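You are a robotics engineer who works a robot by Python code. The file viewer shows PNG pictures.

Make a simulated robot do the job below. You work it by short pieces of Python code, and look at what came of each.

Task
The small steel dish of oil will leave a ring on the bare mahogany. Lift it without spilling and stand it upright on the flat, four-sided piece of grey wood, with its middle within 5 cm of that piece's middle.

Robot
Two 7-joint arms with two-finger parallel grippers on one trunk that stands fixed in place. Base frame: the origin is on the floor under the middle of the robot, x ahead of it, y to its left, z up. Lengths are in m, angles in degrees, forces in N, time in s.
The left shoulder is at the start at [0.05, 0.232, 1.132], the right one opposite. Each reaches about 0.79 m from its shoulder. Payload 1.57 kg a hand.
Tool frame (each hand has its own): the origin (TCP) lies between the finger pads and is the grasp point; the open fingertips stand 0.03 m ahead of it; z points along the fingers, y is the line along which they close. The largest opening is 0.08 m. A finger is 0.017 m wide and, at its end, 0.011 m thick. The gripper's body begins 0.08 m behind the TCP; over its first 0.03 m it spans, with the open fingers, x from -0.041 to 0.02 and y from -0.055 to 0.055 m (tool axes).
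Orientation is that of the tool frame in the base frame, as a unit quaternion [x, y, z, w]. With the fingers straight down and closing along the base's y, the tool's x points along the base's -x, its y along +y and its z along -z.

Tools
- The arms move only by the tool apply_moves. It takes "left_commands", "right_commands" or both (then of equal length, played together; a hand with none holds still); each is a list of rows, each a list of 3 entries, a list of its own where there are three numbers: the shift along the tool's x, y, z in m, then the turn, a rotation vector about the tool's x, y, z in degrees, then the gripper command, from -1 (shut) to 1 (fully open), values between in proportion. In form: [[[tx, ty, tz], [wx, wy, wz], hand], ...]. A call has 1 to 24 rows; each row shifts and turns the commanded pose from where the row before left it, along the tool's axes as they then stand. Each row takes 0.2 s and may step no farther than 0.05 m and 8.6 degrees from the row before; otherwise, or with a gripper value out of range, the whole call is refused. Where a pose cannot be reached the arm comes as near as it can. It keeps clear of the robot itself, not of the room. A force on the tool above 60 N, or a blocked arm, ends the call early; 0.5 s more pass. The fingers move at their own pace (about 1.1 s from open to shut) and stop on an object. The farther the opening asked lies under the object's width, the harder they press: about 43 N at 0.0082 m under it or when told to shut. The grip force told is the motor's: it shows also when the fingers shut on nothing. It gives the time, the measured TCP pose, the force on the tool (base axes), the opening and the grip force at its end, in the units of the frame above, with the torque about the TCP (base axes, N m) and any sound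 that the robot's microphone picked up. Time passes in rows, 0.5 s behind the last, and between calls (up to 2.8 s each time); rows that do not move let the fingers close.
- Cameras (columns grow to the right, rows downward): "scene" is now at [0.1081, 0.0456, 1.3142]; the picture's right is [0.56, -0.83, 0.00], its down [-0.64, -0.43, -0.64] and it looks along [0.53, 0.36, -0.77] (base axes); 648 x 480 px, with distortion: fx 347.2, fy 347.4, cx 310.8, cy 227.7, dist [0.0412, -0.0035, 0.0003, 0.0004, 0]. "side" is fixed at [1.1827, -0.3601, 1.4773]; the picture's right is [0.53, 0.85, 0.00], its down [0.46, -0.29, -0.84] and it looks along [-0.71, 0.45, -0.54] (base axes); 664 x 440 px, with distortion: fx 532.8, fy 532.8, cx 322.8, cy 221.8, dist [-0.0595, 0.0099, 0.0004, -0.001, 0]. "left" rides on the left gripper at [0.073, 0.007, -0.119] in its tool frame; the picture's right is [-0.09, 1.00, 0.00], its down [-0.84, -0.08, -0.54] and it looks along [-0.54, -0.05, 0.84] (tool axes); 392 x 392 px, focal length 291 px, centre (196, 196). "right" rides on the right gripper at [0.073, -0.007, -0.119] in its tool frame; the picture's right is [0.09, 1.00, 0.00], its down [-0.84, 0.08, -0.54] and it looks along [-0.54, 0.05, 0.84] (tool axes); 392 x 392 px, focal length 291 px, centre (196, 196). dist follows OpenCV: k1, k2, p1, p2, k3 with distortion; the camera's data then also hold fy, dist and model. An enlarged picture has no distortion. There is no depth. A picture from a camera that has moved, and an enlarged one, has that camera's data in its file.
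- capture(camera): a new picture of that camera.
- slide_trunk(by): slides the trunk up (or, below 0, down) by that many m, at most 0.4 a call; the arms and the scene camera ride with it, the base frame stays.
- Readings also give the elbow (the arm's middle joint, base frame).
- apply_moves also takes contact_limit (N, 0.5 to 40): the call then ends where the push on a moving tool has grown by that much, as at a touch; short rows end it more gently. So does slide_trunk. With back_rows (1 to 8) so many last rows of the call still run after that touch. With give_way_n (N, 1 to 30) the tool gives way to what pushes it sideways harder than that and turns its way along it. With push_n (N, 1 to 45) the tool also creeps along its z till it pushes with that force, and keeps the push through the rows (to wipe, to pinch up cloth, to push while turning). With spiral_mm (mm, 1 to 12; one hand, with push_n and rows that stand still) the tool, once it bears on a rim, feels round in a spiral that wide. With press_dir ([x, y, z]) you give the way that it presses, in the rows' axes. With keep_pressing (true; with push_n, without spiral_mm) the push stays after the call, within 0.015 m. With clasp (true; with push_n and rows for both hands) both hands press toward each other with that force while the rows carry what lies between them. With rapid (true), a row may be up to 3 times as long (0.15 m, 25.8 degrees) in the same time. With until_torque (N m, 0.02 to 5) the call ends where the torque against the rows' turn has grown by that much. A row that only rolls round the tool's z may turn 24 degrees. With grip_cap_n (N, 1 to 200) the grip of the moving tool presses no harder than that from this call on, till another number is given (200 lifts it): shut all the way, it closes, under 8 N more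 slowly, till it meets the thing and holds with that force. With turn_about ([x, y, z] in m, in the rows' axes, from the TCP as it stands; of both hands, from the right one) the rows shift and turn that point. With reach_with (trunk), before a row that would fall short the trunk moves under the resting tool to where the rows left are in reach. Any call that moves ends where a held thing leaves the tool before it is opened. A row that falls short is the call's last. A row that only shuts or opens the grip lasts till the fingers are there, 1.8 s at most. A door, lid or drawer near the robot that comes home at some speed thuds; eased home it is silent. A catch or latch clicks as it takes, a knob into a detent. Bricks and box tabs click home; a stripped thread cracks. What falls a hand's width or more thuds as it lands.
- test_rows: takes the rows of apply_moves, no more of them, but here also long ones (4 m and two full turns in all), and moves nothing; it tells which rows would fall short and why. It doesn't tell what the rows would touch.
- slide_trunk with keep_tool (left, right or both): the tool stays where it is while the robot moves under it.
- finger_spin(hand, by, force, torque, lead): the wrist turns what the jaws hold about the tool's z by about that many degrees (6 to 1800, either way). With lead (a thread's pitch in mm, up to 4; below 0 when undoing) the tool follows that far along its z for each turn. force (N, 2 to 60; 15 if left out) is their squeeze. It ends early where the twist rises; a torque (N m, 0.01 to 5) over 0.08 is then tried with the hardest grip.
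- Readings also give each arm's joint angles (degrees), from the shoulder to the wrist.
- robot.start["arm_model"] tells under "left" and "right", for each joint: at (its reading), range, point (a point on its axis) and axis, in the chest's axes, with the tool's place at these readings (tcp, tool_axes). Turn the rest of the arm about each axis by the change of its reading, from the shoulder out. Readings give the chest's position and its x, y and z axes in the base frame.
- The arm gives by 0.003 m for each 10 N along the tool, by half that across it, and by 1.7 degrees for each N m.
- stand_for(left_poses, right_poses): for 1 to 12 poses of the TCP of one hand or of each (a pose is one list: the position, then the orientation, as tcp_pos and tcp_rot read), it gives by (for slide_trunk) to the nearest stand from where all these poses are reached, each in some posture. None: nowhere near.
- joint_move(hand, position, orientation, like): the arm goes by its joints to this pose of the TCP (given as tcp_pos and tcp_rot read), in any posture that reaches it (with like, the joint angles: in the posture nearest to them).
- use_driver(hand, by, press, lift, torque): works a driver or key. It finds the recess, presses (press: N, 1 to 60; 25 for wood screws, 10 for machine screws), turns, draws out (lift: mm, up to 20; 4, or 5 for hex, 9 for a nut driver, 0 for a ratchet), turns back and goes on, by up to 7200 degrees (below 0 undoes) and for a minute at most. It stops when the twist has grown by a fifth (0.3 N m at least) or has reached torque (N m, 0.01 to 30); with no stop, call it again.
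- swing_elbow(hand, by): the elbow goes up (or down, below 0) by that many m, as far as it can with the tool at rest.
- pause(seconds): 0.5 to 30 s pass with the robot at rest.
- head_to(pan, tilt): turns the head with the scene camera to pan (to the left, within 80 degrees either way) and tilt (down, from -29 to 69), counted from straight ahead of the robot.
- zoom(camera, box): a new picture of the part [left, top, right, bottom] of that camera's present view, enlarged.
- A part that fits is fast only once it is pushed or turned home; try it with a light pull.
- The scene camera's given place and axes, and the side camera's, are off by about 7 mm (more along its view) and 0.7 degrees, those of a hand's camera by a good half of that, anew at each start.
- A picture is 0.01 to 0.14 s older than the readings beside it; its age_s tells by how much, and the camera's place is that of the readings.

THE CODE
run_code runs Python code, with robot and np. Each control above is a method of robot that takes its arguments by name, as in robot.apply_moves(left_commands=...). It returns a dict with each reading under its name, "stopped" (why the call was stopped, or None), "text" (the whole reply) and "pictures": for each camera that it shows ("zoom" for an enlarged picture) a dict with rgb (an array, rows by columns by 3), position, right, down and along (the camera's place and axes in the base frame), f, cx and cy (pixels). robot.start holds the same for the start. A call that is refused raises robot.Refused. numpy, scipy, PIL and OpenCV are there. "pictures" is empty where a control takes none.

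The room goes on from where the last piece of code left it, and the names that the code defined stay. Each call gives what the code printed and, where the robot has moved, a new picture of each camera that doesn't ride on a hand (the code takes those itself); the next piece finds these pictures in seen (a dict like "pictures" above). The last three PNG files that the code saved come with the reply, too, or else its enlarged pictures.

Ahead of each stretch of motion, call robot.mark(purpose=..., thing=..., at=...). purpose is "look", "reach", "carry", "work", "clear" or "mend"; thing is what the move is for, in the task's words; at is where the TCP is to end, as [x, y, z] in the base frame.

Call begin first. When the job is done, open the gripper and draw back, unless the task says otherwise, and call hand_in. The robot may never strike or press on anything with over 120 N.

Request:
begin()

```text
The code runs in /workdir/runs/start0.
time: 0.0
left_tcp_pos: [0.291, 0.3327, 0.9921]
left_tcp_rot: [0.001, 1.0, 0.0, 0.0]
left_wrist_force: [0.4, -1.0, 0.1]
left_wrist_torque: [-0.01, -0.02, -0.03]
left_gripper_width: 0.08
left_finger_force: 0.1
left_joint angles: [-0.7, 105.2, 10.5, 132.4, 107.8, -86.8, 43.3]
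left_elbow: [0.0722, 0.5156, 1.2124]
right_tcp_pos: [0.493, -0.345, 1.0153]
right_tcp_rot: [0.0, 1.0, -0.001, 0.0]
right_wrist_force: [0.4, 0.3, 0.7]
right_wrist_torque: [-0.02, 0.0, 0.02]
right_gripper_width: 0.0802
right_finger_force: 0.1
right_joint angles: [87.0, 51.8, -67.1, 80.7, -95.4, 110.0, -152.4]
right_elbow: [0.248, -0.4513, 1.1297]
trunk travel left (down, up): [-0.3, 0.143]
chest position: [0.0003, -0.0003, 1.131]
chest axes: [[1.0, 0.0, 0.0], [0.0, 1.0, 0.0], [0.0, 0.0, 1.0]]
head pan, tilt: [33.8, 50.2]
at 0 s; pictures: scene, side
```

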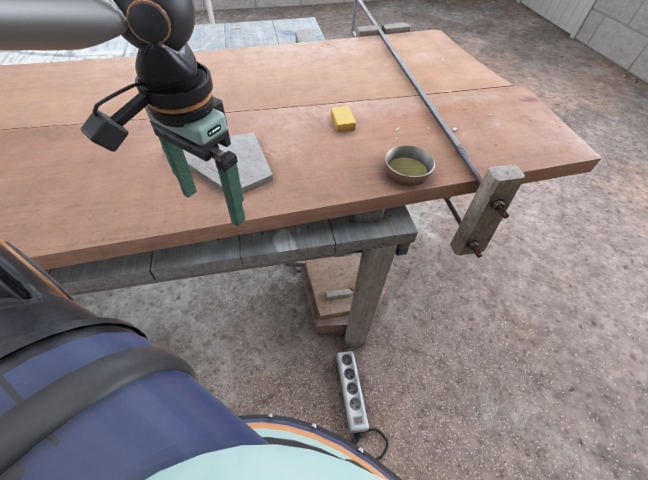

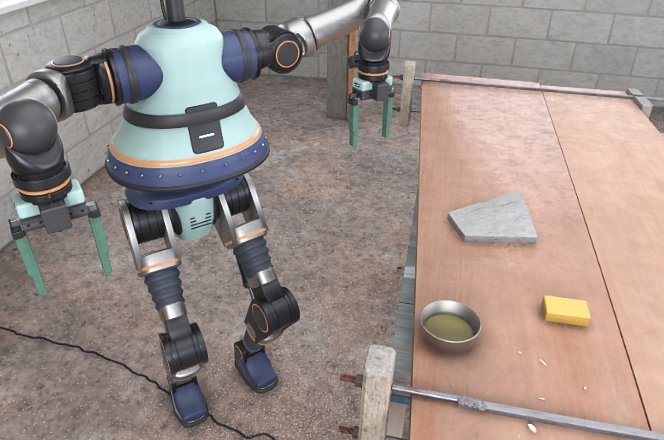

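```python
print(robot.start.keys())
for k,v in robot.start['pictures'].items():
    print(k,{a:(b if a!='rgb' else b.shape) for a,b in v.items()})
print(robot.start['arm_model'])
Z={}
Z['s_d']=robot.zoom(camera='scene',box=[365,120,465,200])['pictures']['zoom']
Z['d_d']=robot.zoom(camera='side',box=[400,280,505,365])['pictures']['zoom']
Z['d_w']=robot.zoom(camera='side',box=[435,175,555,260])['pictures']['zoom']
for k,v in Z.items():
    print(k,{a:(b if a!='rgb' else b.shape) for a,b in v.items()})
```

```text
dict_keys(['stopped', 'text', 'time', 'left_tcp_pos', 'left_tcp_rot', 'left_wrist_force', 'left_wrist_torque', 'left_gripper_width', 'left_finger_force', 'left_joint angles', 'left_elbow', 'right_tcp_pos', 'right_tcp_rot', 'right_wrist_force', 'right_wrist_torque', 'right_gripper_width', 'right_finger_force', 'right_joint angles', 'right_elbow', 'trunk travel left (down, up)', 'chest position', 'chest axes', 'head pan, tilt', 'pictures', 'arm_model'])
scene {'position': array([0.1081, 0.0456, 1.3142]), 'right': array([ 0.5561, -0.8311,  0.    ]), 'down': array([-0.6388, -0.4275, -0.6397]), 'along': array([ 0.5317,  0.3558, -0.7686]), 'f': 347.2, 'cx': 310.8, 'cy': 227.7, 'fy': 347.4, 'dist': array([ 0.0412, -0.0035,  0.0003,  0.0004,  0.    ]), 'model': 'radial', 'age_s': 0.023, 'rgb': (480, 648, 3)}
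right {'position': array([ 0.4209, -0.3536,  1.1335]), 'right': array([-9.080e-02,  9.958e-01, -6.000e-04]), 'down': array([0.8362, 0.0766, 0.5429]), 'along': array([ 0.5407,  0.0488, -0.8398]), 'f': 290.9, 'cx': 196.0, 'cy': 196.0, 'age_s': 0.052, 'rgb': (392, 392, 3)}
left {'position': array([0.2169, 0.3397, 1.1102]), 'right': array([0.0926, 0.9957, 0.0023]), 'down': array([ 0.8363, -0.0791,  0.5427]), 'along': array([ 0.5405, -0.0483, -0.84  ]), 'f': 290.9, 'cx': 196.0, 'cy': 196.0, 'age_s': 0.053, 'rgb': (392, 392, 3)}
side {'position': array([ 1.1827, -0.3601,  1.4773]), 'right': array([0.531 , 0.8473, 0.    ]), 'down': array([ 0.4616, -0.2893, -0.8386]), 'along': array([-0.7106,  0.4453, -0.5448]), 'f': 532.8, 'cx': 322.8, 'cy': 221.8, 'fy': 532.8, 'dist': array([-0.0595,  0.0099,  0.0004, -0.001 ,  0.    ]), 'model': 'radial', 'age_s': 0.115, 'rgb': (440, 664, 3)}
{'left': {'at': [-0.68, 105.22, 10.51, 132.37, 107.75, -86.82, 43.3], 'range': [[-66.0, 170.0], [-23.0, 147.0], [-147.0, 147.0], [2.0, 144.0], [-164.0, 164.0], [-115.0, 115.0], [-172.0, 172.0]], 'point': [[0.05, 0.1677, 0.0], [0.05, 0.2321, 0.0], [0.0503, 0.3173, 0.0232], [0.0706, 0.5153, 0.0806], [0.1501, 0.4664, 0.0816], [0.2908, 0.3335, 0.0709], [0.2908, 0.3335, 0.0159]], 'axis': [[0.0, -1.0, 0.0], [0.9999, 0.0, -0.0119], [-0.0031, -0.9649, -0.2625], [0.1711, 0.2581, -0.9509], [-0.7258, 0.6857, 0.0555], [-0.6868, -0.7269, -0.0002], [-0.0002, -0.0001, 1.0]], 'slides': [False, False, False, False, False, False, False], 'tcp': [0.2908, 0.3335, -0.1391], 'tool_axes': [[-1.0, 0.0013, -0.0002], [0.0013, 1.0, 0.0001], [0.0002, 0.0001, -1.0]]}, 'right': {'at': [87.0, 51.82, -67.05, 80.71, -95.4, 109.97, -152.4], 'range': [[-66.0, 170.0], [-23.0, 147.0], [-147.0, 147.0], [2.0, 144.0], [-164.0, 164.0], [-115.0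, 115.0], [-172.0, 172.0]], 'point': [[0.05, -0.1677, 0.0], [0.05, -0.2321, 0.0], [0.1045, -0.3015, -0.0029], [0.2466, -0.4522, -0.0025], [0.3324, -0.4299, 0.0269], [0.4939, -0.3457, 0.0931], [0.4939, -0.3457, 0.0381]], 'axis': [[0.0, -1.0, 0.0], [-0.0524, 0.0, -0.9986], [0.6172, -0.7861, -0.0324], [-0.2579, -0.241, 0.9356], [0.8333, 0.4347, 0.3416], [-0.4626, 0.8865, 0.0003], [-0.0001, 0.0003, -1.0]], 'slides': [False, False, False, False, False, False, False], 'tcp': [0.4939, -0.3456, -0.1169], 'tool_axes': [[-1.0, 0.0008, 0.0001], [0.0008, 1.0, 0.0003], [-0.0001, 0.0003, -1.0]]}}
s_d {'position': array([0.1081, 0.0456, 1.3142]), 'right': array([ 0.5561, -0.8311,  0.    ]), 'down': array([-0.6388, -0.4275, -0.6397]), 'along': array([ 0.5317,  0.3558, -0.7686]), 'f': 2096.5, 'cx': -300.7, 'cy': 647.0, 'age_s': 0.023, 'rgb': (481, 648, 3)}
d_d {'position': array([ 1.1827, -0.3601,  1.4773]), 'right': array([0.531 , 0.8473, 0.    ]), 'down': array([ 0.4616, -0.2893, -0.8386]), 'along': array([-0.7106,  0.4453, -0.5448]), 'f': 2711.6, 'cx': -334.3, 'cy': -296.7, 'age_s': 0.115, 'rgb': (441, 664, 3)}
d_w {'position': array([ 1.1827, -0.3601,  1.4773]), 'right': array([0.531 , 0.8473, 0.    ]), 'down': array([ 0.4616, -0.2893, -0.8386]), 'along': array([-0.7106,  0.4453, -0.5448]), 'f': 2725.1, 'cx': -557.7, 'cy': 242.8, 'age_s': 0.115, 'rgb': (441, 664, 3)}
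at 0 s; pictures: 002_zoom.png, 003_zoom.png, 004_zoom.png
```

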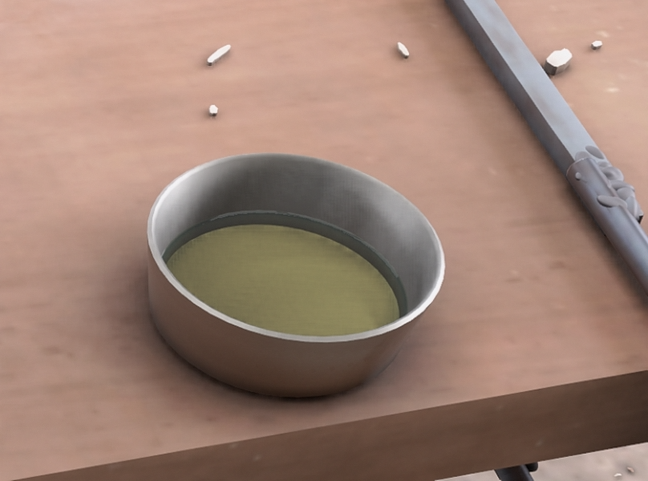

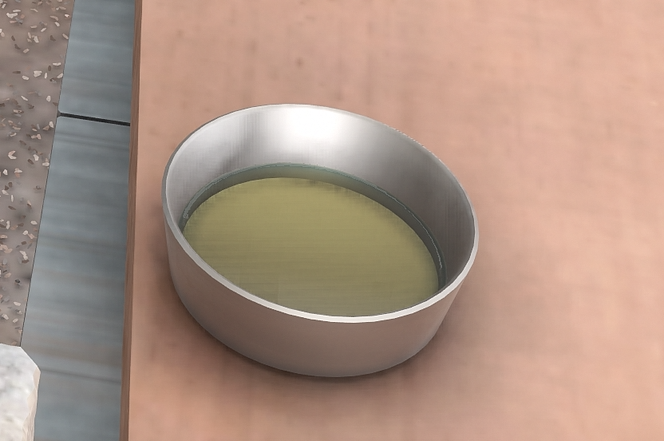

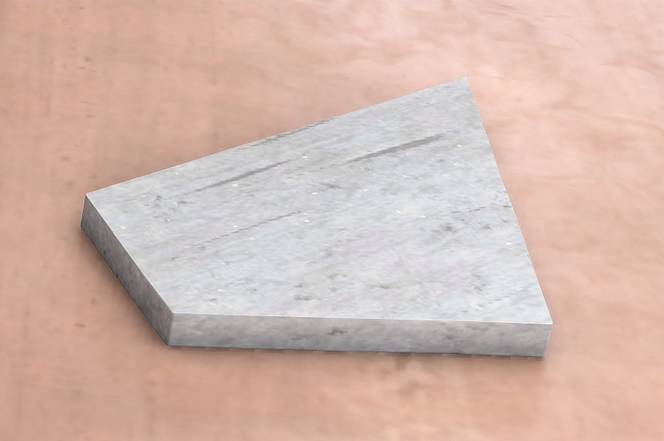

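```python
from PIL import Image
Z['s_w']=robot.zoom(camera='scene',box=[170,115,290,205])['pictures']['zoom']
Image.fromarray(Z['s_w']['rgb']).save('sw.png')
for h in ['left','right']:
    Image.fromarray(robot.start['pictures'][h]['rgb']).resize((784,784),Image.LANCZOS).save(h+'.png')
```

```text
at 0 s; pictures: sw.png, left.png, right.png
```

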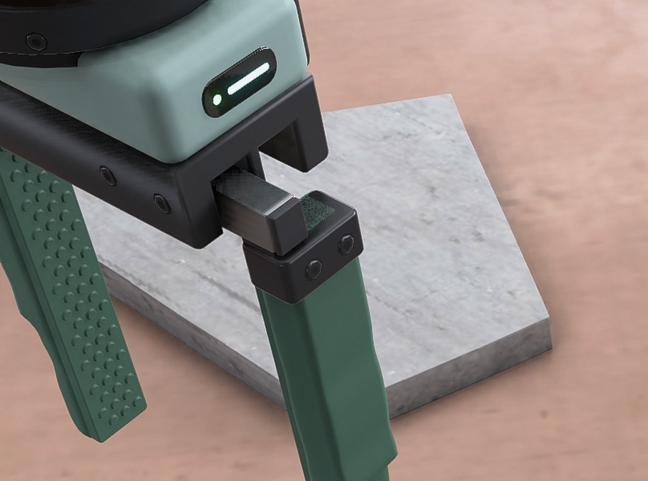

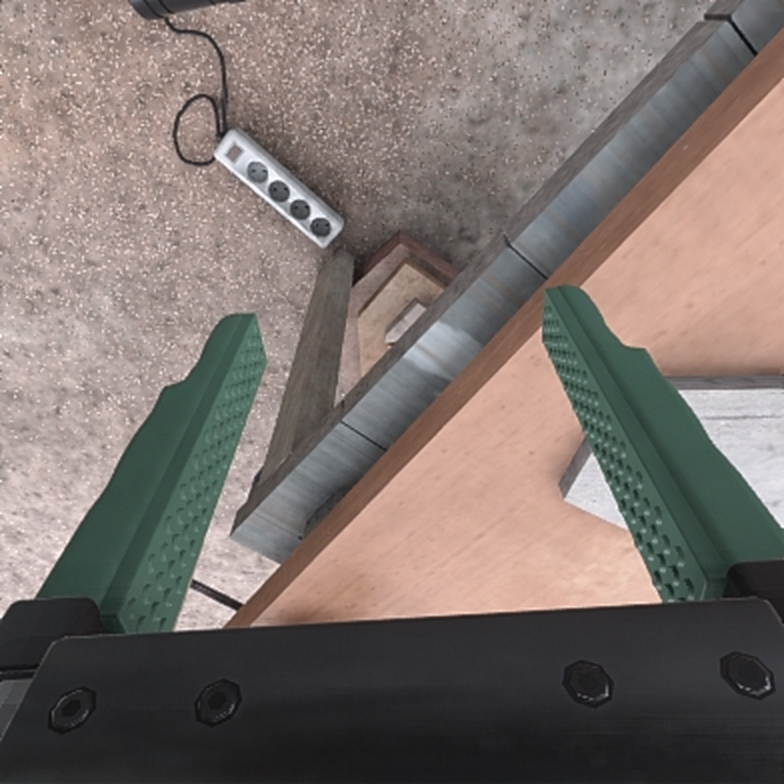

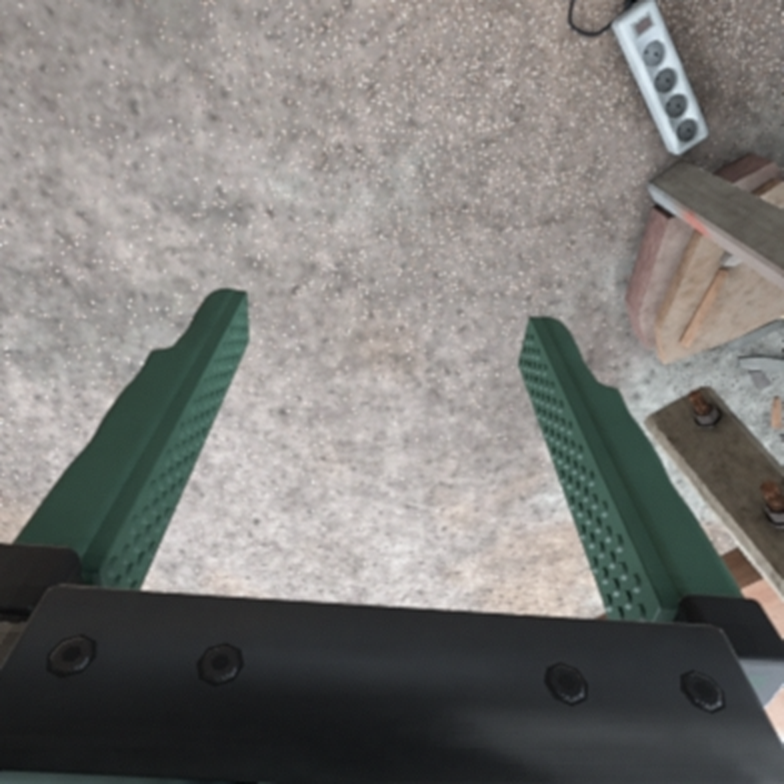

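```python
import cv2
from scipy.optimize import least_squares
from scipy.spatial.transform import Rotation as R
def ray(p,uv):
    u,v=uv
    if 'dist' in p:
        K=np.array([[p['f'],0,p['cx']],[0,p.get('fy',p['f']),p['cy']],[0,0,1]])
        x,y=cv2.undistortPoints(np.array([[[u,v]]],float),K,np.array(p['dist'])).ravel()
    else:
        x,y=(u-p['cx'])/p['f'],(v-p['cy'])/p['f']
    d=p['along']+x*p['right']+y*p['down']
    return np.array(p['position']),d/np.linalg.norm(d)
def proj(p,X):
    X=np.atleast_2d(X)-p['position']
    z=X@p['along']; x=X@p['right']/z; y=X@p['down']/z
    if 'dist' in p:
        k1,k2,p1,p2,k3=p['dist']; r2=x*x+y*y; s=1+k1*r2+k2*r2*r2
        x,y=x*s+2*p1*x*y+p2*(r2+2*x*x),y*s+p1*(r2+2*y*y)+2*p2*x*y
    return np.c_[p['f']*x+p['cx'],p.get('fy',p['f'])*y+p['cy']]
def tri(*obs):
    A=np.zeros((3,3));b=np.zeros(3);rs=[]
    for p,uv in obs:
        o,d=ray(p,uv);M=np.eye(3)-np.outer(d,d);A+=M;b+=M@o;rs.append((o,M))
    X=np.linalg.solve(A,b)
    return X,[round(float(np.linalg.norm(M@(X-o))),4) for o,M in rs]
def onz(p,uv,z):
    o,d=ray(p,uv);return o+d*(z-o[2])/d[2]
np.set_printoptions(precision=4,suppress=True)
print('C',tri((Z['d_w'],(552,323)),(Z['s_w'],(451,94))))
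print('D',tri((Z['d_w'],(173,314)),(Z['s_w'],(550,316))))
print("D'",tri((Z['d_w'],(168,346)),(Z['s_w'],(551,349))))
L=robot.start['pictures']['left']
print('D l',tri((Z['d_w'],(173,314)),(L,(565/2,499/2))), tri((Z['s_w'],(550,316)),(L,(565/2,499/2))))
rim_s=[(148,228),(163,187),(200,165),(265,153),(340,166),(400,198),(435,237),(445,268),(432,302),(390,329),(320,341),(250,331),(190,297),(160,265)]
rim_d=[(163,195),(175,152),(215,119),(285,104),(350,113),(420,146),(465,194),(479,240),(465,280),(420,309),(350,322),(280,311),(215,277),(177,235)]
def fit(obs,x0):
    def res(q):
        out=[]
        for p,pts in obs:
            for uv in pts:
                X=onz(p,uv,q[2]);out.append(np.hypot(*(X[:2]-q[:2]))-q[3])
        return np.array(out)
    s=least_squares(res,x0);return s.x,np.abs(s.fun).max()
print(fit([(Z['s_d'],rim_s),(Z['d_d'],rim_d)],[0.6,0.1,0.85,0.05]))
for z in [0.80,0.82,0.84,0.86,0.88]:
    for p,pts in [(Z['s_d'],rim_s),(Z['d_d'],rim_d)]:
        P=np.array([onz(p,uv,z) for uv in pts])
        s=least_squares(lambda q:np.hypot(*(P[:,:2]-q[:2]).T)-q[2],[*P[:,:2].mean(0),0.05])
        print(z,s.x,np.abs(s.fun).max())
```

```text
C (array([0.6225, 0.5529, 0.8152]), [0.0024, 0.0024])
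D (array([0.5297, 0.4239, 0.8139]), [0.0037, 0.0037])
D' (array([0.5292, 0.425 , 0.7962]), [0.0036, 0.0036])
D l (array([0.5181, 0.4361, 0.8004]), [0.0014, 0.0014]) (array([0.5487, 0.4467, 0.782 ]), [0.0084, 0.0084])
(array([0.7218, 0.196 , 0.8259, 0.0526]), np.float64(0.0036354010244619914))
0.8 [0.7554 0.2068 0.0551] 0.0014785866296864111
0.8 [0.7027 0.2154 0.055 ] 0.0008666818641440213
0.82 [0.7302 0.2006 0.0529] 0.0014210764508069476
0.82 [0.7169 0.1984 0.0534] 0.0008410896041994714
0.84 [0.705  0.1943 0.0508] 0.0013635662719400227
0.84 [0.7311 0.1814 0.0518] 0.0008154973442435556
0.86 [0.6798 0.188  0.0486] 0.00130605609331845
0.86 [0.7453 0.1644 0.0501] 0.0007899050842873137
0.88 [0.6547 0.1817 0.0465] 0.0012485459144288419
0.88 [0.7594 0.1474 0.0485] 0.0007643128243389474
at 0 s; pictures: none, as the robot has not moved
```

```python
def save(p,name,s=2,pts=None):
    im=cv2.resize(p['rgb'],None,fx=s,fy=s,interpolation=cv2.INTER_CUBIC).copy()
    if pts is not None:
        for col,P in pts:
            for u,v in proj(p,P): cv2.circle(im,(int(round((u+.5)*s-.5)),int(round((v+.5)*s-.5))),1,col,-1)
    Image.fromarray(im).save(name)
Z['d_d2']=robot.zoom(camera='side',box=[405,292,495,360])['pictures']['zoom']
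Z['s_d2']=robot.zoom(camera='scene',box=[372,136,448,192])['pictures']['zoom']
save(Z['d_d2'],'a.png');save(Z['s_d2'],'b.png')
```

```text
at 0 s; pictures: a.png, b.png
```

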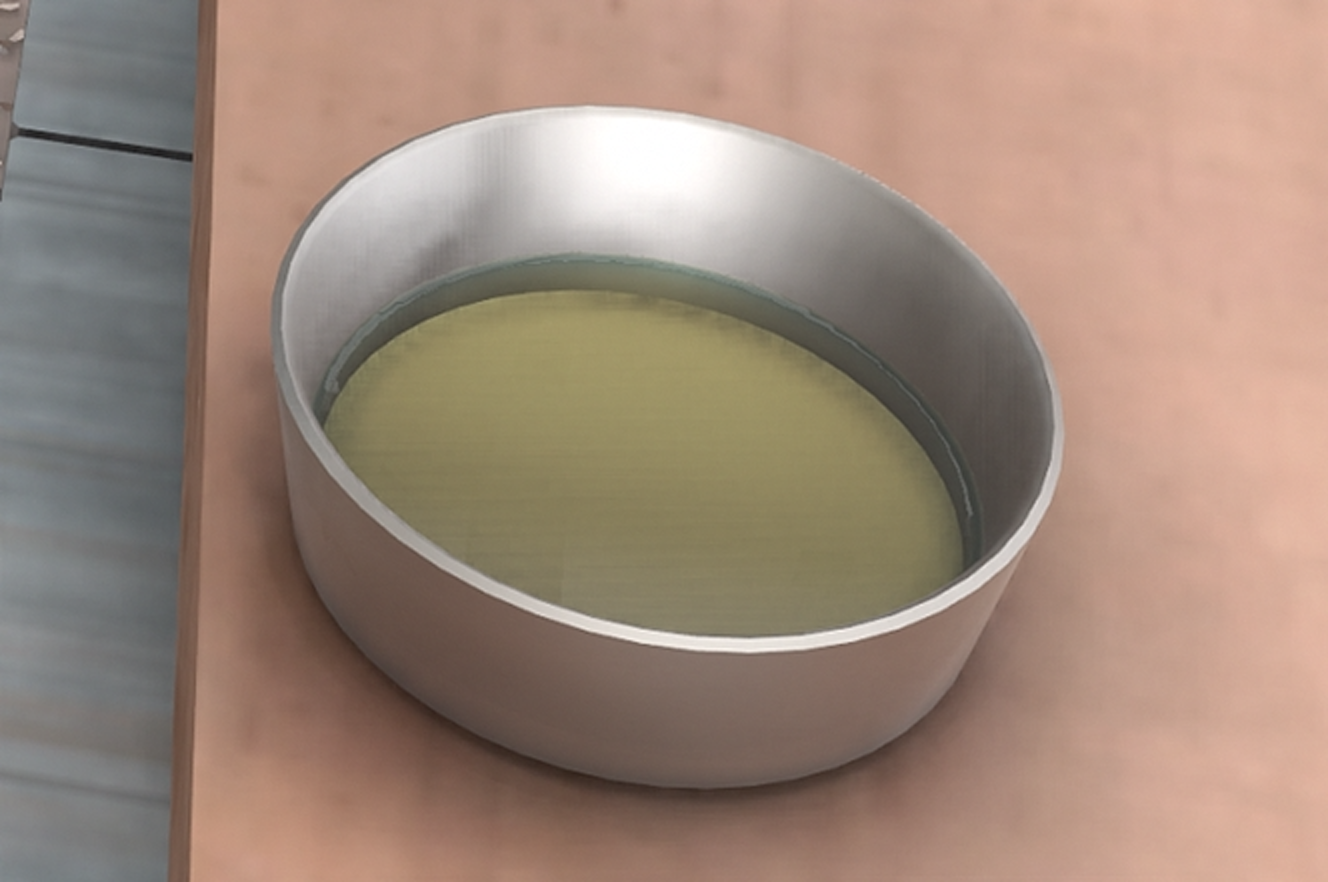

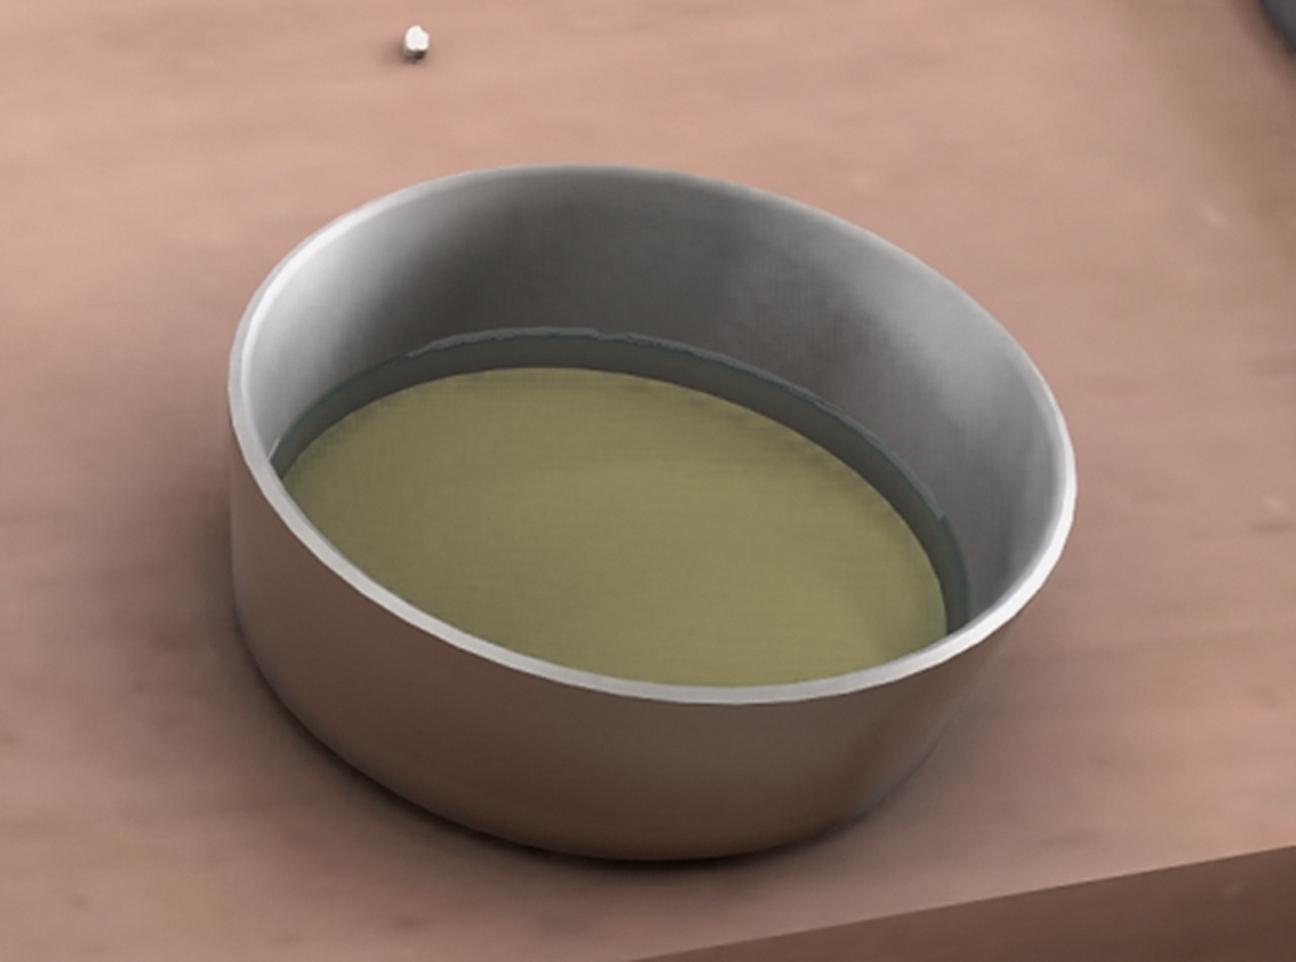

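```python
h=lambda L:[((u+.5)/2-.5,(v+.5)/2-.5) for u,v in L]
dd=dict(rim=h([(272,330),(285,260),(330,195),(400,146),(490,115),(590,105),(700,117),(800,145),(900,194),(980,262),(1040,345),(1064,425),(1053,490),(1015,555),(950,606),(860,640),(750,653),(640,643),(540,613),(440,565),(360,502),(300,425)]),
 bot=h([(303,565),(340,630),(400,688),(480,738),(570,772),(700,790),(800,778),(880,748),(945,695)]),
 oil=h([(330,365),(370,318),(430,280),(500,259),(580,252),(680,264),(780,296),(870,350),(940,420),(975,485),(984,530)]),
 flo=h([(335,405),(380,350),(450,309),(560,289),(660,297),(760,330),(850,385),(920,455),(960,530)]))
ss=dict(rim=h([(228,385),(240,320),(285,255),(360,205),(460,173),(570,163),(690,174),(800,204),(900,252),(990,322),(1050,400),(1076,480),(1062,550),(1015,615),(940,665),(840,696),(730,705),(620,696),(500,665),(400,618),(310,548),(250,470)]),
 bot=h([(240,630),(280,695),(350,760),(440,815),(540,848),(660,860),(770,849),(860,815),(925,760)]),
 oil=h([(275,445),(330,390),(410,351),(480,333),(560,327),(660,338),(760,368),(850,415),(920,480),(960,550),(970,600)]),
 flo=h([(290,475),(340,420),(420,383),(530,367),(640,376),(740,404),(830,452),(900,518),(942,595)]))
def fitc(p,pts,z):
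    P=np.array([onz(p,uv,z) for uv in pts])
    s=least_squares(lambda q:np.hypot(*(P[:,:2]-q[:2]).T)-q[2],[*P[:,:2].mean(0),0.05]);return s.x,np.abs(s.fun).max()
for p,D in [(Z['d_d2'],dd),(Z['s_d2'],ss)]:
    c,e=fitc(p,D['rim'],0.826);print('rim',c,e)
    for k in ['bot','oil','flo']:
        def res(q):
            P=np.array([onz(p,uv,q[0]) for uv in D[k]]);return np.hypot(*(P[:,:2]-c[:2]).T)-q[1]
        s=least_squares(res,[0.8,0.045]);print(k,s.x,np.abs(s.fun).max())
zt=0.812
W=np.array([onz(Z['d_w'],uv,zt) for uv in [(86,195),(466,77),(552,323),(173,314)]]);print(W,W.mean(0))
x,y=W[:,0],W[:,1];cr=x*np.roll(y,-1)-np.roll(x,-1)*y;A=cr.sum()/2
print('centroid',((x+np.roll(x,-1))*cr).sum()/6/A,((y+np.roll(y,-1))*cr).sum()/6/A)
S=robot.start['pictures']
print('clamp post',tri((S['side'],(396,351)),(S['scene'],(497,180))),tri((S['side'],(369,345)),(S['scene'],(525,177))))
print('yellow',tri((S['side'],(566,305)),(S['scene'],(343,115))))
```

```text
rim [0.7209 0.1934 0.0531] 0.0005764642132458295
bot [0.794  0.0473] 0.00025100101965093435
oil [0.8045 0.0459] 0.00048723347309403975
flo [0.7989 0.0439] 0.001081470999754447
rim [0.7224 0.1986 0.0528] 0.0009320456297096311
bot [0.7947 0.0468] 0.0007170895572932087
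oil [0.805  0.0453] 0.00036522583634234634
flo [0.7999 0.0434] 0.0003755578393668038
[[0.4381 0.4563 0.812 ]
 [0.4562 0.6925 0.812 ]
 [0.621  0.5533 0.812 ]
 [0.5298 0.4205 0.812 ]] [0.5113 0.5306 0.812 ]
centroid 0.5117642049918856 0.5427467810592775
clamp post (array([0.7417, 0.0386, 0.8485]), [0.0126, 0.0126]) (array([ 0.7317, -0.0036,  0.8795]), [0.0081, 0.0081])
yellow (array([0.8021, 0.4115, 0.819 ]), [0.0014, 0.0014])
at 0 s; pictures: none, as the robot has not moved
```

```python
from scipy.spatial.transform import Slerp
def grasp_pose(c,zrim,az=135,lean=12,pitch=20,depth=0.014,rmid=0.0517):
    a,l,p=np.radians([az,lean,pitch])
    out=np.array([np.cos(a),np.sin(a),0]);tan=np.array([-np.sin(a),np.cos(a),0]);up=np.array([0,0,1.])
    g=np.cos(l)*up+np.sin(l)*out
    y=np.cos(l)*out-np.sin(l)*up
    z=-(np.cos(p)*g+np.sin(p)*tan);x=np.cross(y,z)
    rim=np.array([c[0],c[1],zrim])+rmid*out
    tip=rim-depth/np.cos(l)*g-tan*np.tan(p)*depth/2
    return tip-0.03*z,R.from_matrix(np.c_[x,y,z])
def rows_from(p0,R0,poses,grips):
    rows=[]
    for (p,Rr),g in zip(poses,grips):
        rows.append([R0.inv().apply(p-p0).tolist(),(R0.inv()*Rr).as_rotvec(degrees=True).tolist(),float(g)])
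        p0,R0=p,Rr
    return rows
def ease(n):
    t=np.arange(1,n+1)/n;return 0.5-0.5*np.cos(np.pi*t)
def cur(r): return np.array(r['left_tcp_pos']),R.from_quat(r['left_tcp_rot'])
def G(w): return w/0.04-1
C=np.array([0.7217,0.196]);ZR=0.826;WC=np.array([0.512,0.539])
pg,Rg=grasp_pose(C,ZR);print(pg,Rg.as_matrix())
ppre=pg-0.055*Rg.apply([0,0,1])
p0,R0=cur(robot.start)
sl=Slerp([0,1],R.concatenate([R0,Rg]))
s=ease(15)
ctrl=np.array([ppre[0]-0.06,ppre[1]+0.0,0.97])
poses=[((1-t)**2*p0+2*t*(1-t)*ctrl+t*t*ppre,sl(t)) for t in s]
rows1=rows_from(p0,R0,poses,[G(0.08+(0.032-0.08)*t) for t in s])
print([round(np.linalg.norm(r[0]),3) for r in rows1],[round(np.linalg.norm(r[1]),1) for r in rows1])
pp=pg+np.r_[WC-C,0.018]
more=[(pg,Rg),(pg+[0,0,0.05],Rg),(pp+[0,0,0.03],Rg),(pp,Rg),(pp-0.08*Rg.apply([0,0,1]),Rg)]
print(robot.test_rows(left_commands=rows_from(p0,R0,poses+more,[0]*20))['text'])
print(robot.stand_for(left_poses=[[*p,*r.as_quat()] for p,r in more])['text'])
```

```text
[0.6776 0.2291 0.8396] [[-0.6142 -0.6917  0.38  ]
 [-0.7147  0.6917  0.1037]
 [-0.3345 -0.2079 -0.9192]]
[np.float64(0.007), np.float64(0.021), np.float64(0.032), np.float64(0.041), np.float64(0.046), np.float64(0.047), np.float64(0.046), np.float64(0.041), np.float64(0.035), np.float64(0.029), np.float64(0.022), np.float64(0.016), np.float64(0.011), np.float64(0.007), np.float64(0.002)] [np.float64(0.6), np.float64(1.7), np.float64(2.7), np.float64(3.7), np.float64(4.4), np.float64(5.0), np.float64(5.4), np.float64(5.5), np.float64(5.4), np.float64(5.0), np.float64(4.4), np.float64(3.7), np.float64(2.7), np.float64(1.7), np.float64(0.6)]
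left hand would fall short: row 9, 10, 11, 12, 13, 14, 15, 16, 17, 18 (row 9: joint 1, 2 at its end (1 is at the shoulder); short by 0.012 m and 2.0 degrees; another posture of the arm reaches the last pose; with reach_with the robot looks for a place from which the rows are in reach)
by: -0.1
at 0 s; pictures: scene, side
```

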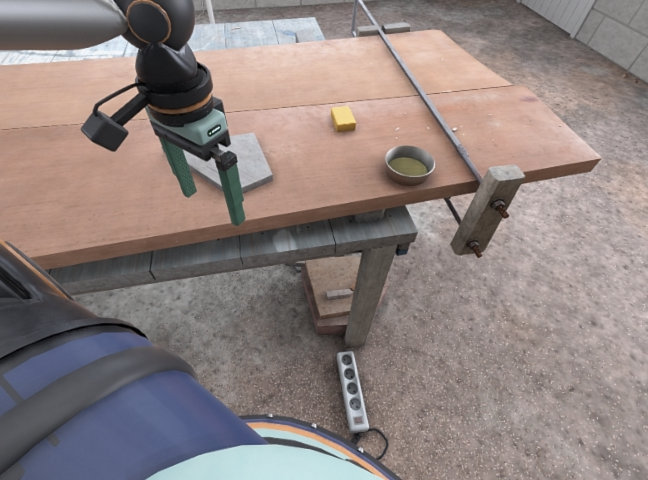

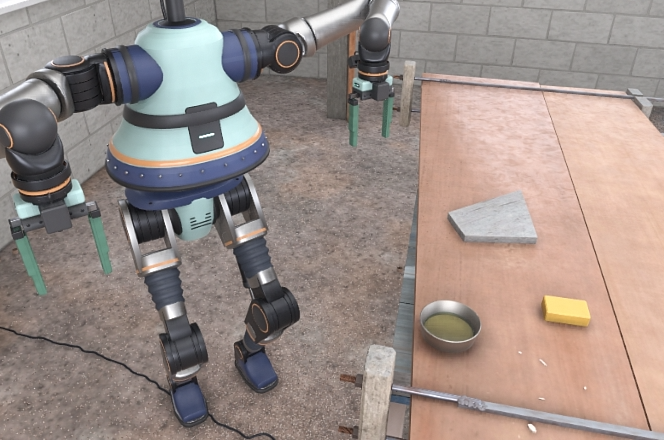

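```python
M=robot.start['arm_model']['left']
def fk(q,chest=np.array([0,0,1.131]),allp=False):
    Rr=np.eye(3);t=np.zeros(3);pts=[]
    for i in range(7):
        p=np.array(M['point'][i]);a=np.array(M['axis'][i]);a/=np.linalg.norm(a)
        pts.append(Rr@p+t+chest)
        Ri=R.from_rotvec(a*np.radians(q[i]-M['at'][i])).as_matrix()
        t=t+Rr@(p-Ri@p);Rr=Rr@Ri
    P=Rr@np.array(M['tcp'])+t+chest;Ro=R.from_matrix(Rr@np.array(M['tool_axes']).T)
    return (P,Ro,pts) if allp else (P,Ro)
lo,hi=np.array(M['range']).T
def ik(p,Ro,q0,w=1e-5,chest=np.array([0,0,1.131])):
    def res(q):
        P,Rr=fk(q,chest);return np.r_[P-p,0.2*(Rr.inv()*Ro).as_rotvec(),w*(q-q0)]
    s=least_squares(res,np.clip(q0,lo+3.1,hi-3.1),bounds=(lo+3,hi-3));return s.x,np.linalg.norm(s.fun[:6])
rng=np.random.default_rng(0)
q00=np.array(M['at'])
for name,(p,Ro) in [('pre',(ppre,Rg)),('grasp',(pg,Rg))]:
    print(name)
    for k in range(14):
        q,e=ik(p,Ro,q00 if k==0 else rng.uniform(lo,hi),w=1e-6)
        if e<0.02: print(np.round(q),round(e,4),fk(q,allp=True)[2][3])
```

```text
pre
[ 107.   14. -144.   56.  116.  -46.   81.] 0.0 [0.3313 0.2897 1.1995]
[ 106.  -20.  144.   55. -134.  -41.   30.] 0.0023 [0.3238 0.1424 1.1951]
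[ 106.  -20.  144.   55. -134.  -41.   30.] 0.0023 [0.3238 0.1424 1.1951]
[  75.   23.  -69.   56. -127.   78. -102.] 0.0 [0.3214 0.3285 1.0666]
[  89.   24. -100.   56. -103.   66.  -96.] 0.0 [0.327  0.3339 1.124 ]
[ 103.   17. -133.   56.  -75.   51.  -96.] 0.0 [0.3308 0.3067 1.1832]
[  62.  -20.   34.   56.  139.   84. -148.] 0.0 [0.306 0.142 1.015]
[ 65.  16. -43.  56.  32. -87.  69.] 0.0 [0.3159 0.3007 1.0227]
grasp
[  82.   -4.  144.    5.   28.   60. -129.] 0.0174 [0.3399 0.2228 1.0762]
[ 60.  -2.  -3.  41.  -6. -78.  50.] 0.0 [0.3144 0.2221 1.0001]
[  85.   17. -106.   41.   84.  -58.   77.] 0.0 [0.3361 0.2986 1.102 ]
[  89.   15. -117.   41.  -87.   54. -103.] 0.0 [0.3383 0.2934 1.1156]
[  96.  -15.  144.   41.   40.   41. -143.] 0.0 [0.3379 0.1685 1.1446]
[ 78.  -3.   1.   5. -10. -64.  52.] 0.0174 [0.3419 0.2188 1.0893]
[ 60.  -4.   4.  41. -12. -78.  48.] 0.0 [0.314  0.2125 1.0005]
[  89.   15. -117.   41.  -87.   54. -103.] 0.0 [0.3384 0.2932 1.1158]
at 0 s; pictures: none, as the robot has not moved
```

```python
ppre=pg-0.085*Rg.apply([0,0,1])
for like in [[80,28,-85,60,80,-68,75],[70,25,-60,60,55,-78,72],[92,25,-105,60,95,-60,78]]:
    q1,e=ik(ppre,Rg,np.array(like,float),w=1e-6);print(np.round(q1),e)
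    for t in np.linspace(0,1,9):
        P,Ro,pts=fk(q00+t*(q1-q00),allp=True);print('  ',P,Ro.apply([0,0,1]).round(2),pts[3].round(2))
    q=q1
    for p,Ro in more:
        q,e=ik(p,Ro,q,w=1e-6);print('     ->',np.round(q),round(e,4))
```

```text
[ 87.  27. -89.  62.  70. -74.  85.] 1.2597166559736164e-08
   [0.2908 0.3335 0.9919] [ 0.  0. -1.] [0.07 0.52 1.21]
   [0.3319 0.3563 0.9773] [ 0.09 -0.14 -0.99] [0.06 0.53 1.16]
   [0.3723 0.3668 0.9511] [ 0.15 -0.25 -0.96] [0.08 0.53 1.11]
   [0.4148 0.359  0.9191] [ 0.18 -0.32 -0.93] [0.11 0.52 1.07]
   [0.4593 0.3336 0.8893] [ 0.18 -0.35 -0.92] [0.15 0.5  1.05]
   [0.5042 0.2975 0.8686] [ 0.18 -0.33 -0.93] [0.2  0.47 1.04]
   [0.5491 0.2612 0.8624] [ 0.19 -0.24 -0.95] [0.25 0.43 1.05]
   [0.5956 0.234  0.876 ] [ 0.26 -0.09 -0.96] [0.29 0.39 1.08]
   [0.6453 0.2203 0.9177] [ 0.38  0.1  -0.92] [0.32 0.35 1.12]
     -> [ 80.  17. -90.  41.  70. -63.  76.] 0.0
     -> [ 85.  20. -89.  45.  71. -69.  76.] 0.0
     -> [ 81.  83. -89.  81.  84. -59.  47.] 0.0
     -> [ 77.  81. -91.  79.  84. -54.  48.] 0.0
     -> [ 81.  89. -82.  90.  83. -67.  49.] 0.0
[ 74.  24. -63.  62.  50. -85.  79.] 1.1617140528000127e-08
   [0.2908 0.3335 0.9919] [ 0.  0. -1.] [0.07 0.52 1.21]
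   [0.338  0.3638 0.9838] [ 0.12 -0.1  -0.99] [0.07 0.53 1.16]
   [0.3812 0.3857 0.9636] [ 0.21 -0.17 -0.96] [0.08 0.53 1.11]
   [0.4246 0.3911 0.9351] [ 0.25 -0.21 -0.94] [0.11 0.51 1.07]
   [0.47   0.3769 0.906 ] [ 0.27 -0.23 -0.93] [0.14 0.49 1.03]
   [0.5166 0.3459 0.8843] [ 0.27 -0.22 -0.94] [0.19 0.46 1.02]
   [0.5622 0.3046 0.8763] [ 0.27 -0.16 -0.95] [0.24 0.43 1.02]
   [0.6054 0.2607 0.8863] [ 0.3  -0.05 -0.95] [0.28 0.38 1.03]
   [0.6453 0.2203 0.9177] [ 0.38  0.1  -0.92] [0.32 0.33 1.06]
     -> [ 73.  16. -71.  41.  54. -69.  72.] 0.0
     -> [ 77.  18. -70.  45.  55. -75.  73.] 0.0
     -> [ 66.  82. -72.  81.  82. -61.  47.] 0.0
     -> [ 63.  81. -74.  79.  82. -56.  47.] 0.0
     -> [ 67.  89. -68.  90.  83. -67.  49.] 0.0
[  98.   25. -111.   62.   85.  -64.   88.] 1.299297504063975e-08
   [0.2908 0.3335 0.9919] [ 0.  0. -1.] [0.07 0.52 1.21]
   [0.3277 0.3482 0.9717] [ 0.07 -0.18 -0.98] [0.06 0.53 1.16]
   [0.3664 0.3468 0.9409] [ 0.11 -0.33 -0.94] [0.08 0.52 1.11]
   [0.4078 0.3256 0.9065] [ 0.12 -0.43 -0.9 ] [0.11 0.51 1.07]
   [0.4499 0.2888 0.8761] [ 0.11 -0.46 -0.88] [0.16 0.49 1.05]
   [0.4913 0.2482 0.855 ] [ 0.1  -0.43 -0.9 ] [0.21 0.46 1.05]
   [0.5345 0.2179 0.8479] [ 0.12 -0.32 -0.94] [0.26 0.43 1.07]
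   [0.5852 0.2082 0.8636] [ 0.21 -0.13 -0.97] [0.3  0.39 1.11]
   [0.6453 0.2203 0.9177] [ 0.38  0.1  -0.92] [0.32 0.34 1.16]
     -> [  86.   16. -110.   41.   87.  -57.   77.] 0.0
     -> [  92.   18. -109.   45.   88.  -61.   78.] 0.0
     -> [  97.   82. -107.   81.   86.  -57.   48.] 0.0
     -> [  92.   81. -108.   79.   87.  -52.   48.] 0.0
     -> [ 95.  89. -97.  90.  83. -66.  49.] 0.0
at 0 s; pictures: none, as the robot has not moved
```

```python
ppre=pg-0.095*Rg.apply([0,0,1])
q1,e=ik(ppre,Rg,np.array([74,26,-66,64,52,-84,80.]),w=1e-6);print(q1,e)
robot.mark(purpose='reach',thing='small steel dish of oil',at=pg.tolist())
r=robot.joint_move(hand='left',position=ppre.tolist(),orientation=Rg.as_quat().tolist(),like=q1.tolist())
print(r['text'])
L1=robot.capture(camera='left')['pictures']['left']
def circ(c,z,rad,n=60):
    a=np.linspace(0,2*np.pi,n,endpoint=False);return np.c_[c[0]+rad*np.cos(a),c[1]+rad*np.sin(a),np.full(n,z)]
save(L1,'l1.png',3,[((255,0,0),circ(C,ZR,0.053))])
```

```text
[ 76.1114  24.9778 -65.1714  63.8178  52.611  -85.4491  80.3478] 6.321518601185061e-09
time: 3.3
left_tcp_pos: [0.6408, 0.2189, 0.9274]
left_tcp_rot: [-0.394, 0.897, -0.029, 0.2]
left_wrist_force: [0.1, -0.2, 0.4]
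left_wrist_torque: [-0.03, 0.0, 0.01]
left_gripper_width: 0.08
left_finger_force: 0.1
left_joint angles: [74.8, 24.3, -62.3, 63.9, 50.3, -86.8, 79.8]
left_elbow: [0.3201, 0.3375, 1.0668]
right_tcp_pos: [0.4929, -0.345, 1.0155]
right_tcp_rot: [0.0, 1.0, -0.001, 0.0]
right_wrist_force: [-1.0, -0.3, -0.1]
right_wrist_torque: [-0.01, 0.04, 0.0]
right_gripper_width: 0.0802
right_finger_force: 0.1
right_joint angles: [87.1, 51.8, -67.0, 80.6, -95.4, 110.1, -152.4]
right_elbow: [0.2483, -0.4501, 1.1302]
trunk travel left (down, up): [-0.3, 0.143]
chest position: [0.0003, 0.0005, 1.1302]
chest axes: [[1.0, 0.0, 0.0], [0.0, 1.0, -0.0001], [0.0, 0.0001, 1.0]]
head pan, tilt: [33.8, 50.2]
at 3 s; pictures: scene, side, l1.png
```

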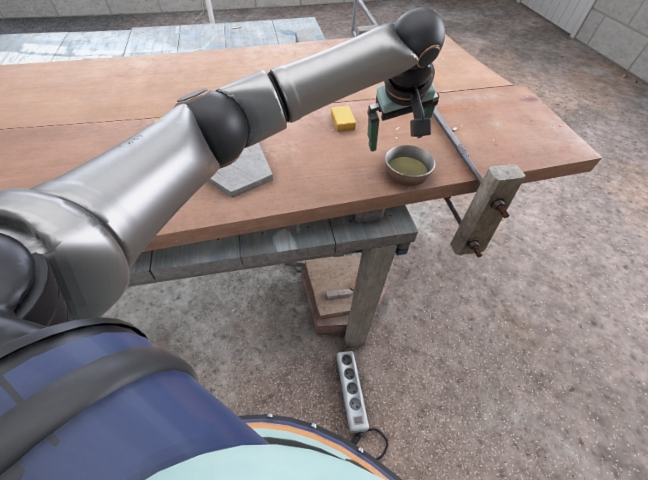

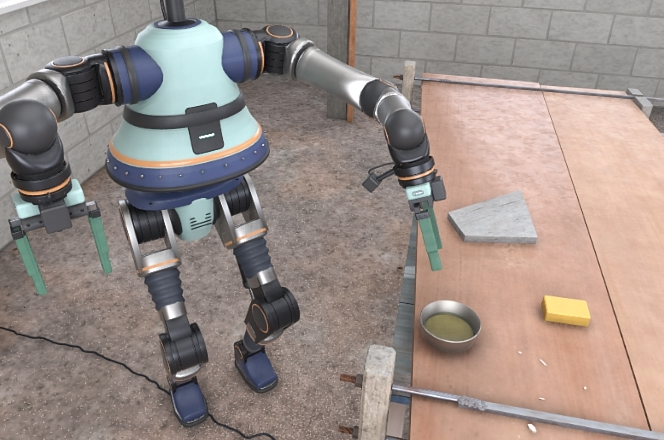

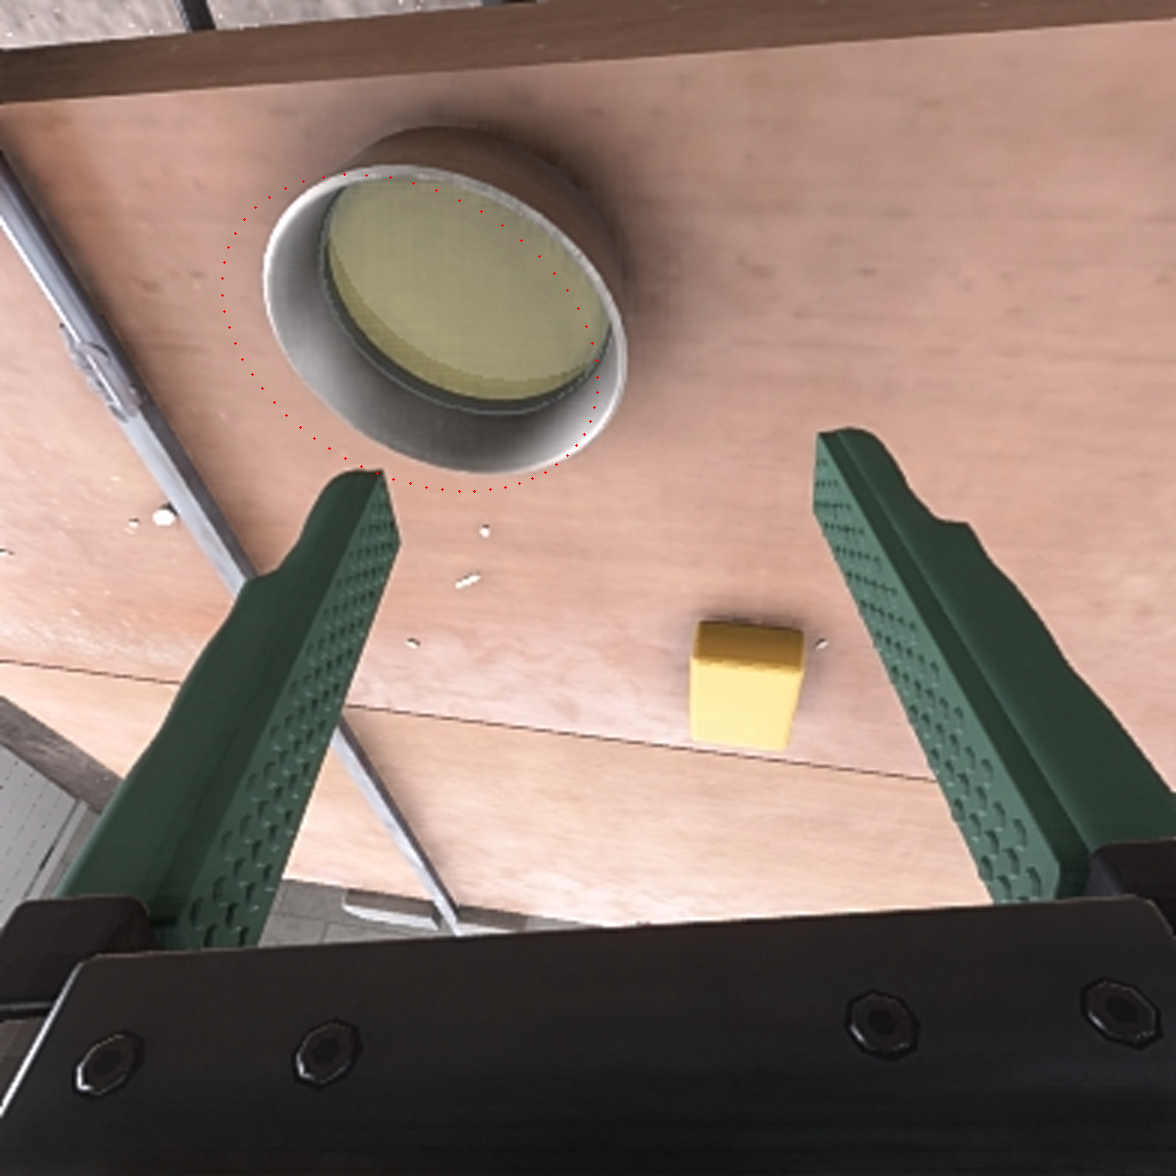

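```python
r1=r
Z['d_f']=robot.zoom(camera='side',box=[385,205,495,280])['pictures']['zoom']
Z['s_f']=robot.zoom(camera='scene',box=[350,95,455,170])['pictures']['zoom']
def tips(r,hand='left',w=0.08):
    p=np.array(r[hand+'_tcp_pos']);Ro=R.from_quat(r[hand+'_tcp_rot'])
    return p+Ro.apply([[sx*0.0085,sy*w/2,0.03] for sy in(-1,1) for sx in(-1,1)])
def save(p,name,s=2,pts=None,rad=2):
    im=cv2.resize(p['rgb'],None,fx=s,fy=s,interpolation=cv2.INTER_CUBIC).copy()
    if pts is not None:
        for col,P in pts:
            for u,v in proj(p,P): cv2.circle(im,(int(round((u+.5)*s-.5)),int(round((v+.5)*s-.5))),rad,col,-1)
    Image.fromarray(im).save(name)
T=tips(r1)
save(Z['d_f'],'a.png',2,[((255,0,0),T)]);save(Z['s_f'],'b.png',2,[((255,0,0),T)])
Z['l_z']=robot.zoom(camera='left',box=[70,20,310,220])['pictures']['zoom']
save(Z['l_z'],'c.png',3,[((255,0,0),T)])
for k in ['d_f','s_f']: print((proj(Z[k],T)+.5)*2-.5)
print((proj(Z['l_z'],T)+.5)*3-.5)
```

```text
[[726.7211 763.2776]
 [611.4706 784.096 ]
 [728.0006 547.7187]
 [621.259  568.0966]]
[[753.1866 513.5871]
 [791.8148 604.8604]
 [255.8029 664.1922]
 [290.1955 756.3002]]
[[302.8227 898.5283]
 [271.2003 770.4182]
 [970.7373 843.0141]
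 [976.7778 708.5579]]
at 3 s; pictures: a.png, b.png, c.png
```

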